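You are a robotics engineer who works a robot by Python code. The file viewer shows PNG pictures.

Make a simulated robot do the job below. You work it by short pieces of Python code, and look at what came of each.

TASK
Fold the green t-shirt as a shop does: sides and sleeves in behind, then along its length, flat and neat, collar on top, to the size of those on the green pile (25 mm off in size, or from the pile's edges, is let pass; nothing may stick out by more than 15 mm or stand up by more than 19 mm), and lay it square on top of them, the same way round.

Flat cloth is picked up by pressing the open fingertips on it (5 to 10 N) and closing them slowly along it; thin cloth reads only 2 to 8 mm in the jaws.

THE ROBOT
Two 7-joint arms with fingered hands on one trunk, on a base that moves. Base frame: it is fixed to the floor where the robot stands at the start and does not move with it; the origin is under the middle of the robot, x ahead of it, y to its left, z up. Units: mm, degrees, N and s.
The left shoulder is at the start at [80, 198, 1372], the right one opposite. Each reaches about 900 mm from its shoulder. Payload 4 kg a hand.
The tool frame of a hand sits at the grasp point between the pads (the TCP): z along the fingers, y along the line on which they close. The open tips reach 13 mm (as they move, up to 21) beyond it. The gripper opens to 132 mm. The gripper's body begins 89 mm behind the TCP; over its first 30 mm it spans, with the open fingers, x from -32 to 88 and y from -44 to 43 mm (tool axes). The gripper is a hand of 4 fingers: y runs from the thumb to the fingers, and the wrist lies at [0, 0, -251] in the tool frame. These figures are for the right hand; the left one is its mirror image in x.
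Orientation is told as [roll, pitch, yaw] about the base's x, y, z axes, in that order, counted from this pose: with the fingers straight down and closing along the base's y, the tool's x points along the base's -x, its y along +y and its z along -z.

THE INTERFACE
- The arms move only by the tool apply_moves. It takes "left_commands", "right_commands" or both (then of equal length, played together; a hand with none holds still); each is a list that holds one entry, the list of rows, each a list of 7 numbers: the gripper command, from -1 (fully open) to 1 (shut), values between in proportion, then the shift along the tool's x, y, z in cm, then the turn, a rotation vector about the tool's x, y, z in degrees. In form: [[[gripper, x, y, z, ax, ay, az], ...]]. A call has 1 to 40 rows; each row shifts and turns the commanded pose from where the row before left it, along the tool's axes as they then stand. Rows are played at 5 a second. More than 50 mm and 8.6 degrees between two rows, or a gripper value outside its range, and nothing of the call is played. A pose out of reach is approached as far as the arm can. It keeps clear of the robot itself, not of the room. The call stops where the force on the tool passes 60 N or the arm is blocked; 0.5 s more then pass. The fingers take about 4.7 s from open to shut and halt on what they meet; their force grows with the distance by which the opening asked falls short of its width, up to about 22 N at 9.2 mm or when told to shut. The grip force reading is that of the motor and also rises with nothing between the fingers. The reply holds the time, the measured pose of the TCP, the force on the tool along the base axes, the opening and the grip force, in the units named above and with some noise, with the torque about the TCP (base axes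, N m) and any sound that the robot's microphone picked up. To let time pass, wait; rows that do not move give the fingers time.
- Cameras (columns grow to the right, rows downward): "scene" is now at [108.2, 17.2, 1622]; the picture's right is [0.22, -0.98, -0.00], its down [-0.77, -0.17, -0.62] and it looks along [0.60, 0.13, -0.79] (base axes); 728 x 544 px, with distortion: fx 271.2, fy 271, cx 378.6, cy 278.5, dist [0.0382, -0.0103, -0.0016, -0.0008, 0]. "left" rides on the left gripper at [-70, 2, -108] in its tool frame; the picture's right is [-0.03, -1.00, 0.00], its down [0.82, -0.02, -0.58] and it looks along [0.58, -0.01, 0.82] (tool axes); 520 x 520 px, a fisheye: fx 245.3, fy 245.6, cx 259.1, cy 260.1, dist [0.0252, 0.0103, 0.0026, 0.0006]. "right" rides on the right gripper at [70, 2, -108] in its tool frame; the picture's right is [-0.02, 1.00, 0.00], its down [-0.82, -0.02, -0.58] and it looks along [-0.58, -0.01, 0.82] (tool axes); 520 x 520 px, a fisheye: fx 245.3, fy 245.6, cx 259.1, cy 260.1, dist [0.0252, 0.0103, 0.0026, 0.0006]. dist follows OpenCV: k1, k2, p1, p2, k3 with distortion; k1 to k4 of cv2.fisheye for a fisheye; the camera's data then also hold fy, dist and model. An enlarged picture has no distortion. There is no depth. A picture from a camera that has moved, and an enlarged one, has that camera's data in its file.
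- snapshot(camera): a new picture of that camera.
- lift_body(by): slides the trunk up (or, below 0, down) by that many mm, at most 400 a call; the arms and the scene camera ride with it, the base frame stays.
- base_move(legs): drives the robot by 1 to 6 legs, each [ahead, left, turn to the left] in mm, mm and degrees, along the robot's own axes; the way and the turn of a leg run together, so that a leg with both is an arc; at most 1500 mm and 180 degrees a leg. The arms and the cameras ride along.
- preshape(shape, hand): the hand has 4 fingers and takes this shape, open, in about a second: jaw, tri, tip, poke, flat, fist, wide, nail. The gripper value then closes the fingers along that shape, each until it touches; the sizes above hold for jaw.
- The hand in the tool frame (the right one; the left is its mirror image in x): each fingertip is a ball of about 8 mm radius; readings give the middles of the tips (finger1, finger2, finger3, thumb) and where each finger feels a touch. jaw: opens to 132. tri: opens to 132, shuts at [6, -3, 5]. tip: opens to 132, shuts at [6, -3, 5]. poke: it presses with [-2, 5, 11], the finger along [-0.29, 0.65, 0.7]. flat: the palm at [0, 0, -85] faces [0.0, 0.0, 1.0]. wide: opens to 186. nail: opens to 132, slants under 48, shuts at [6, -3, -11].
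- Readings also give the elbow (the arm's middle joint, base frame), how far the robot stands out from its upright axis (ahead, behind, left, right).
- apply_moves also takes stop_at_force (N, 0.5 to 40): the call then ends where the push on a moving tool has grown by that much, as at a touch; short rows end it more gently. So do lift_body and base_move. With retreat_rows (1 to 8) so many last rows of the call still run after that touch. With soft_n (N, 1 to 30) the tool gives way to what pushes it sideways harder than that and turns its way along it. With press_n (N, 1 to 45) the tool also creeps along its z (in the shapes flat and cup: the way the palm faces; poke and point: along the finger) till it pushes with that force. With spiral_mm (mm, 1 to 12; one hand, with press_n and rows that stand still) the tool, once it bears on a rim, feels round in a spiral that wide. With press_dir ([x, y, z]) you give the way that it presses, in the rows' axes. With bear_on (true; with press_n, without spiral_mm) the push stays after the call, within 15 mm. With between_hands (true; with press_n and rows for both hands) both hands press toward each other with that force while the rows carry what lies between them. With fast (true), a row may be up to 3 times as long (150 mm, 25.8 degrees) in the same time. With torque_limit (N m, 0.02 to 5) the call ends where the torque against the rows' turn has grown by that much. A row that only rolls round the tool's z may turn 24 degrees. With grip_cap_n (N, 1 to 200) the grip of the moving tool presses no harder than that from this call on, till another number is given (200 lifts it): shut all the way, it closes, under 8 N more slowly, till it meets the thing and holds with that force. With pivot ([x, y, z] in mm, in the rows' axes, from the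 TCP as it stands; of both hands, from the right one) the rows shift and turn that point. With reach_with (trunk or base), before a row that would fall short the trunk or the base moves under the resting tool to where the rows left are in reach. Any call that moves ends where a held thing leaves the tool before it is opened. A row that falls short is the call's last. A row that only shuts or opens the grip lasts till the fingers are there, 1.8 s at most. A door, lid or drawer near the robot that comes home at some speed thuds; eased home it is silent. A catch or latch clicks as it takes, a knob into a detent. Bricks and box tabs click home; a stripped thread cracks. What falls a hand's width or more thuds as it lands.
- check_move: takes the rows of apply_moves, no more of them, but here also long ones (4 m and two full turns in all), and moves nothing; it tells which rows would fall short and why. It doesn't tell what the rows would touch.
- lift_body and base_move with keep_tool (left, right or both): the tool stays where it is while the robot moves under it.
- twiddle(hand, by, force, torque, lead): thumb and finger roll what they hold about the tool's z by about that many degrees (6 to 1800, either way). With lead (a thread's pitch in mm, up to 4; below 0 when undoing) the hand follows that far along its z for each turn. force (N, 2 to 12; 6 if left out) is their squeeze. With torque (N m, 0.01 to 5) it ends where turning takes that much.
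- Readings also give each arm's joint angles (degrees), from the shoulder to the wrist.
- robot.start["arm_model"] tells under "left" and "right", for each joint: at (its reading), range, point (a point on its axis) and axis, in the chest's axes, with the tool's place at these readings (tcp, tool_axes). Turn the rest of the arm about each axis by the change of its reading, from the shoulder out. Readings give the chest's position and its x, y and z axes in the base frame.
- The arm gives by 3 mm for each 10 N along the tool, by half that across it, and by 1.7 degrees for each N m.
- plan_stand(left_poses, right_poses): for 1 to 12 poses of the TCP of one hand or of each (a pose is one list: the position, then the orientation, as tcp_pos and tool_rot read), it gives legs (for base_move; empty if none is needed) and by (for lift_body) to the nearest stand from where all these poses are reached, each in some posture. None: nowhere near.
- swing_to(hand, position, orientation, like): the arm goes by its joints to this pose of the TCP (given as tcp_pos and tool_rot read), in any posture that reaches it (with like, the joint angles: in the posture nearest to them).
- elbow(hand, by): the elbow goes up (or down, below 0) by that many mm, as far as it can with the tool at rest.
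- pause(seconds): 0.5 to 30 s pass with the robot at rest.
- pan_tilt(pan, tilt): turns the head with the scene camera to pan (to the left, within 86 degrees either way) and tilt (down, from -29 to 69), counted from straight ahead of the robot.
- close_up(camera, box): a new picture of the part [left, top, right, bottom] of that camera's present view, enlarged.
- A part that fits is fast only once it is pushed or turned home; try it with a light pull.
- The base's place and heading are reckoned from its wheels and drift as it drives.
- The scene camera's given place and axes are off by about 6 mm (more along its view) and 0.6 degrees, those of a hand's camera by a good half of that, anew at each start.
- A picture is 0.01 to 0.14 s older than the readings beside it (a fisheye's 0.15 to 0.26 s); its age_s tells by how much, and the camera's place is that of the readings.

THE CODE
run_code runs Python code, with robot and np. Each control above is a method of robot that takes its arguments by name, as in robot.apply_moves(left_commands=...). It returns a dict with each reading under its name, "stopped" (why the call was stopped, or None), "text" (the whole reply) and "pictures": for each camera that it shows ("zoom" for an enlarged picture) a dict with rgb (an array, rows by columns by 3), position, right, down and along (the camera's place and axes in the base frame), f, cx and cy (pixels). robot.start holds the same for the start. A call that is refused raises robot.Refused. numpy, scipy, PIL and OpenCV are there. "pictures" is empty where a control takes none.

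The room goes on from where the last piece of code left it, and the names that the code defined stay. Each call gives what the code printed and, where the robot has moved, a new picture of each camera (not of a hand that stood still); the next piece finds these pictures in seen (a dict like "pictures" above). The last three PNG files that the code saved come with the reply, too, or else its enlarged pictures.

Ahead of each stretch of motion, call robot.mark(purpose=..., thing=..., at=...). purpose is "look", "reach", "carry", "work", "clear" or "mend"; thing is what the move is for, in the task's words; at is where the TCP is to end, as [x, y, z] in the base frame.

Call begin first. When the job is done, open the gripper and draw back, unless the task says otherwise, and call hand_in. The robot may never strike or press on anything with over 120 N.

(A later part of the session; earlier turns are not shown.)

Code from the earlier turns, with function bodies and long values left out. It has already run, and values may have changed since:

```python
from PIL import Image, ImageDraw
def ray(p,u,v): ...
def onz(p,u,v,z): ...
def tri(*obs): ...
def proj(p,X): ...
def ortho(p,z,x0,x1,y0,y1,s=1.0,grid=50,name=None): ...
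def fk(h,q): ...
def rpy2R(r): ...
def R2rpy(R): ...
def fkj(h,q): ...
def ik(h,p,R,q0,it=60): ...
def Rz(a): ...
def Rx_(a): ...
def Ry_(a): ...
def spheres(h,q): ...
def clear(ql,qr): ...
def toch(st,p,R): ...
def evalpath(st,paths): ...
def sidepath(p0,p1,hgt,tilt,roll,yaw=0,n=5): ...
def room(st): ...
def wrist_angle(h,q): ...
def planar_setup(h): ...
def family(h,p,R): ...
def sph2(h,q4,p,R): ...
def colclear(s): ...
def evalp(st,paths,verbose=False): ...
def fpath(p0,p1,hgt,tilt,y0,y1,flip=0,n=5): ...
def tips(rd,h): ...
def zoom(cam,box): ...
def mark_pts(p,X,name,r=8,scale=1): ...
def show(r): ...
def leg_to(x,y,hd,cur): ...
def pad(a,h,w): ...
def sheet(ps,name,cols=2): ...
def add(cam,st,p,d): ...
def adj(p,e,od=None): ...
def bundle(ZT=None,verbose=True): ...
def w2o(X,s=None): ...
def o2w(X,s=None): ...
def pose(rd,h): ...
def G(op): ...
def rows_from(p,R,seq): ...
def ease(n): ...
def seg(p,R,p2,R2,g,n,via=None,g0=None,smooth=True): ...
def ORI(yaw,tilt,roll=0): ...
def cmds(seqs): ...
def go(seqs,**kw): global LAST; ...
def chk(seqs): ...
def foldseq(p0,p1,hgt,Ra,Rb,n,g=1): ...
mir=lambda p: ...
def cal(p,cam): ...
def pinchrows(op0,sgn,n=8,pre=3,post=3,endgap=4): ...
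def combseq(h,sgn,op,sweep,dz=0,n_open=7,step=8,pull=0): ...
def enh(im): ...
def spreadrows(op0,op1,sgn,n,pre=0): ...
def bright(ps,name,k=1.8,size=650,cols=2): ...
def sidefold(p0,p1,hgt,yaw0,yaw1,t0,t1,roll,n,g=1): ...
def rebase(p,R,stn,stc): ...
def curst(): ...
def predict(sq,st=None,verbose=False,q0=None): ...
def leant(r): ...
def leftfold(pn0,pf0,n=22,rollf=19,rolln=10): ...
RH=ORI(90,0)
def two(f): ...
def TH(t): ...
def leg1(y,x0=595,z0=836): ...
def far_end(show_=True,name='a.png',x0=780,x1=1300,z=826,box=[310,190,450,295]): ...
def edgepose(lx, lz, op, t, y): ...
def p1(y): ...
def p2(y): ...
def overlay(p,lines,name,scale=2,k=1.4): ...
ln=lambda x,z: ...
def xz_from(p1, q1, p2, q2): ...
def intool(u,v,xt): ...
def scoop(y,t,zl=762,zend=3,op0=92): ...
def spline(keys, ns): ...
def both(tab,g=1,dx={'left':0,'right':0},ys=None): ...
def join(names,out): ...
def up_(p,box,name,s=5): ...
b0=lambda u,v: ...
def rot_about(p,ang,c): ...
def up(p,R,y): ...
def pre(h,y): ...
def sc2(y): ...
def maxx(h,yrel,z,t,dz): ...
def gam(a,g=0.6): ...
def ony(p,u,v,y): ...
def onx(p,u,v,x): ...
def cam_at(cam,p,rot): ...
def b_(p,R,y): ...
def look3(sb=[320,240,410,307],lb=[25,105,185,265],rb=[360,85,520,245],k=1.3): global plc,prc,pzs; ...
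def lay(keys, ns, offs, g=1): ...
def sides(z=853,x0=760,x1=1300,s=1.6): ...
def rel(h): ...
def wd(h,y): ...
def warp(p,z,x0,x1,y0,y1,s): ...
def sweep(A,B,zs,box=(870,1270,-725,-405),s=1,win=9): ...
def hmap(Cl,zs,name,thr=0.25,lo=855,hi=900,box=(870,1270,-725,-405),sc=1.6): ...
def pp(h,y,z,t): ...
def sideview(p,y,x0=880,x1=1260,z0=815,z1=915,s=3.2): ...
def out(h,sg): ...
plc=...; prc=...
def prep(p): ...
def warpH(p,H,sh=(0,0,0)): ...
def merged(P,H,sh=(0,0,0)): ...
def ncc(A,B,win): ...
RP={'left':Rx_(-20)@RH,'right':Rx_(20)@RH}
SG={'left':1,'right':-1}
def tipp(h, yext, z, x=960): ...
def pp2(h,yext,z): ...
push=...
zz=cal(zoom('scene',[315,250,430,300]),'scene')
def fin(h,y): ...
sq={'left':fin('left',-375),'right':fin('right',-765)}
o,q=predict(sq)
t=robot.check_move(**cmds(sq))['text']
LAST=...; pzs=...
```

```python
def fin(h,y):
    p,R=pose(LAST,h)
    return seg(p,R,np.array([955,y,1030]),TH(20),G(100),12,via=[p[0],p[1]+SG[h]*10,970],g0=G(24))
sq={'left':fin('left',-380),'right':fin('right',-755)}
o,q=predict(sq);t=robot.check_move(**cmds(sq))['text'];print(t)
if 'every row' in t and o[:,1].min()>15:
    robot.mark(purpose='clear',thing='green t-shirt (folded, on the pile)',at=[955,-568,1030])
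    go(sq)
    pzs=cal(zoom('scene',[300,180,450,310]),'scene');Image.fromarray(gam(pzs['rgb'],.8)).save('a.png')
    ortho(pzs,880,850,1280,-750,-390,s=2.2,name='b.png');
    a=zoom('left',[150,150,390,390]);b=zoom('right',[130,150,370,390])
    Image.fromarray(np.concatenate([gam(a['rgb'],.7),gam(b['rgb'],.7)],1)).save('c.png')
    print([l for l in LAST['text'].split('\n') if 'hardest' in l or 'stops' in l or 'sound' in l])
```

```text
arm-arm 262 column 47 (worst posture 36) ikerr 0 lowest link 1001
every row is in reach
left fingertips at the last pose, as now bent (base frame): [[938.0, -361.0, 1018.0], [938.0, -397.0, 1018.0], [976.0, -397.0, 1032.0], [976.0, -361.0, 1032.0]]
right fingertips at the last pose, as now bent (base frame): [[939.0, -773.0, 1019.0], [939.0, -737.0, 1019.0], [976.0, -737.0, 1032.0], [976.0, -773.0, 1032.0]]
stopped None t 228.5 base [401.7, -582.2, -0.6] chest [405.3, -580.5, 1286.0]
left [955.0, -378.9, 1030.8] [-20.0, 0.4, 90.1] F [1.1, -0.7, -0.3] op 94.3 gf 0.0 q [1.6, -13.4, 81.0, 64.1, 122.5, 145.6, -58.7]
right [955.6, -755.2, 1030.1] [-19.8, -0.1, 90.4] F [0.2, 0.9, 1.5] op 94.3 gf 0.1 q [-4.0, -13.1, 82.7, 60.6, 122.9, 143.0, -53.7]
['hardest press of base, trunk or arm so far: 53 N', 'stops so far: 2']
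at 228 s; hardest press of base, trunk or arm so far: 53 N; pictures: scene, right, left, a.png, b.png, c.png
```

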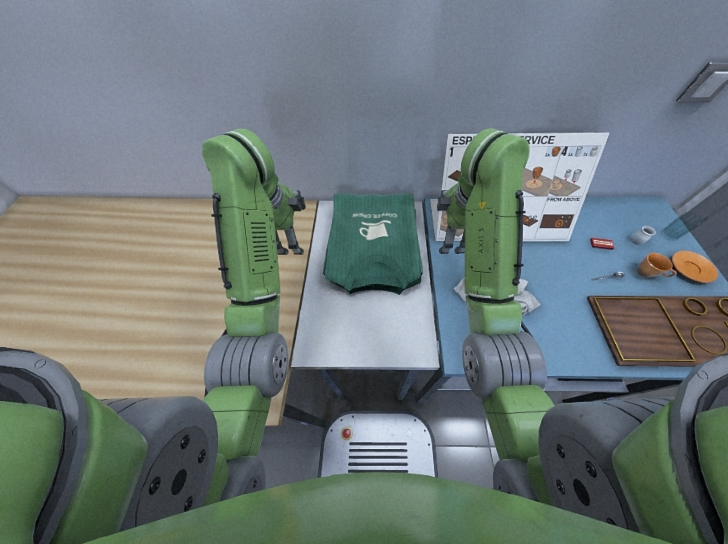

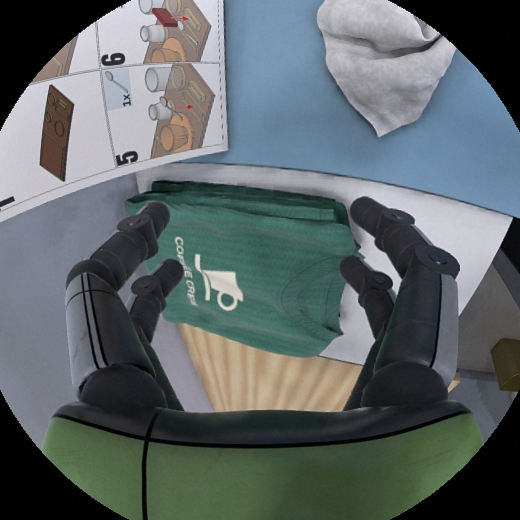

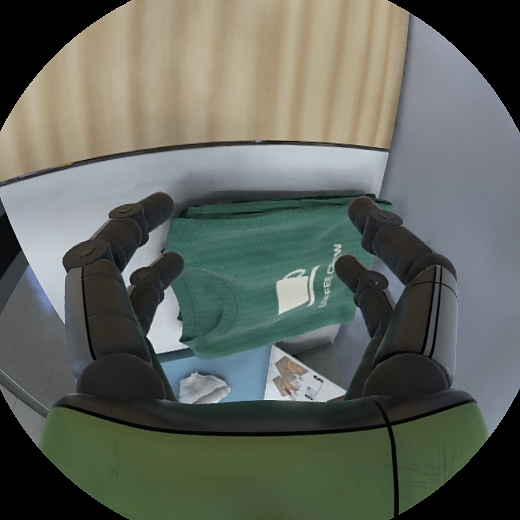

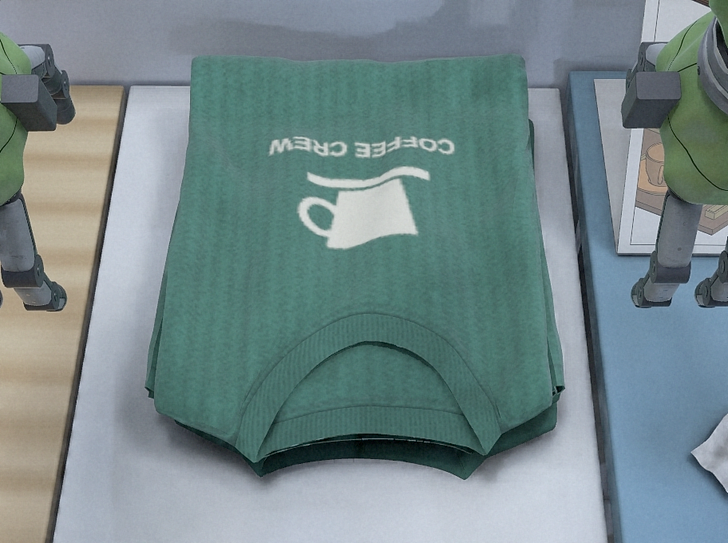

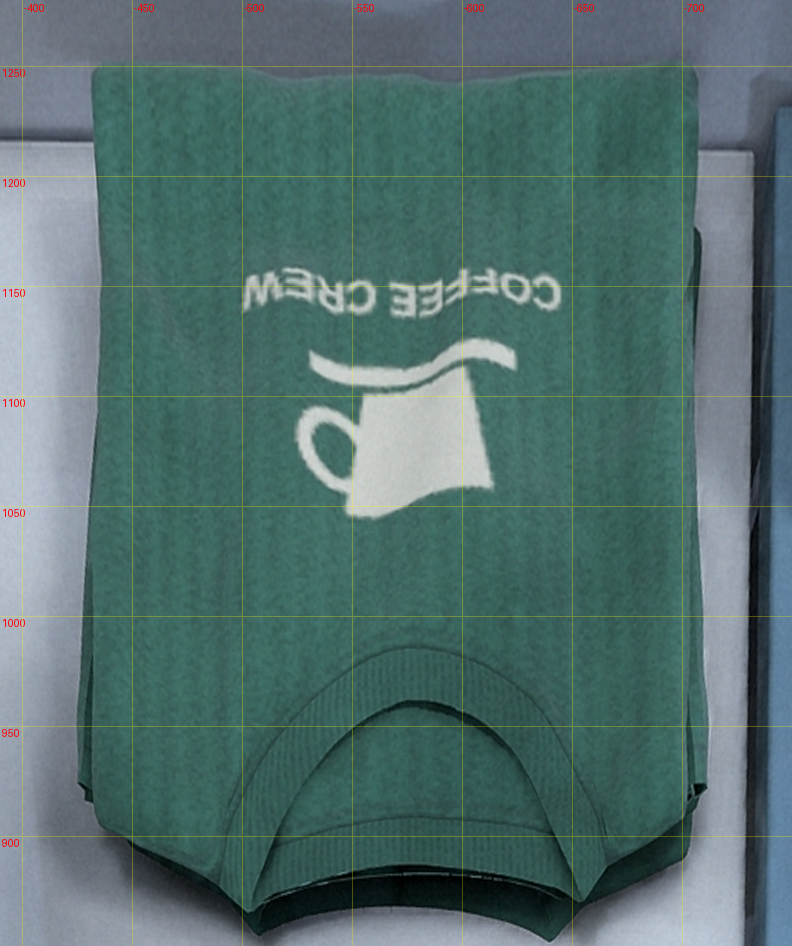

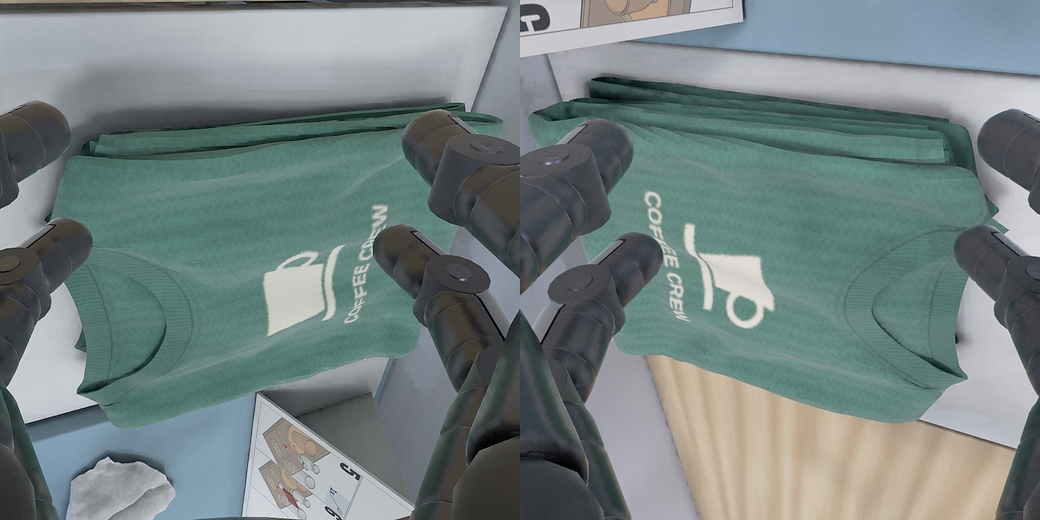

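Request:
hand_in()

```text
Handed in.
```

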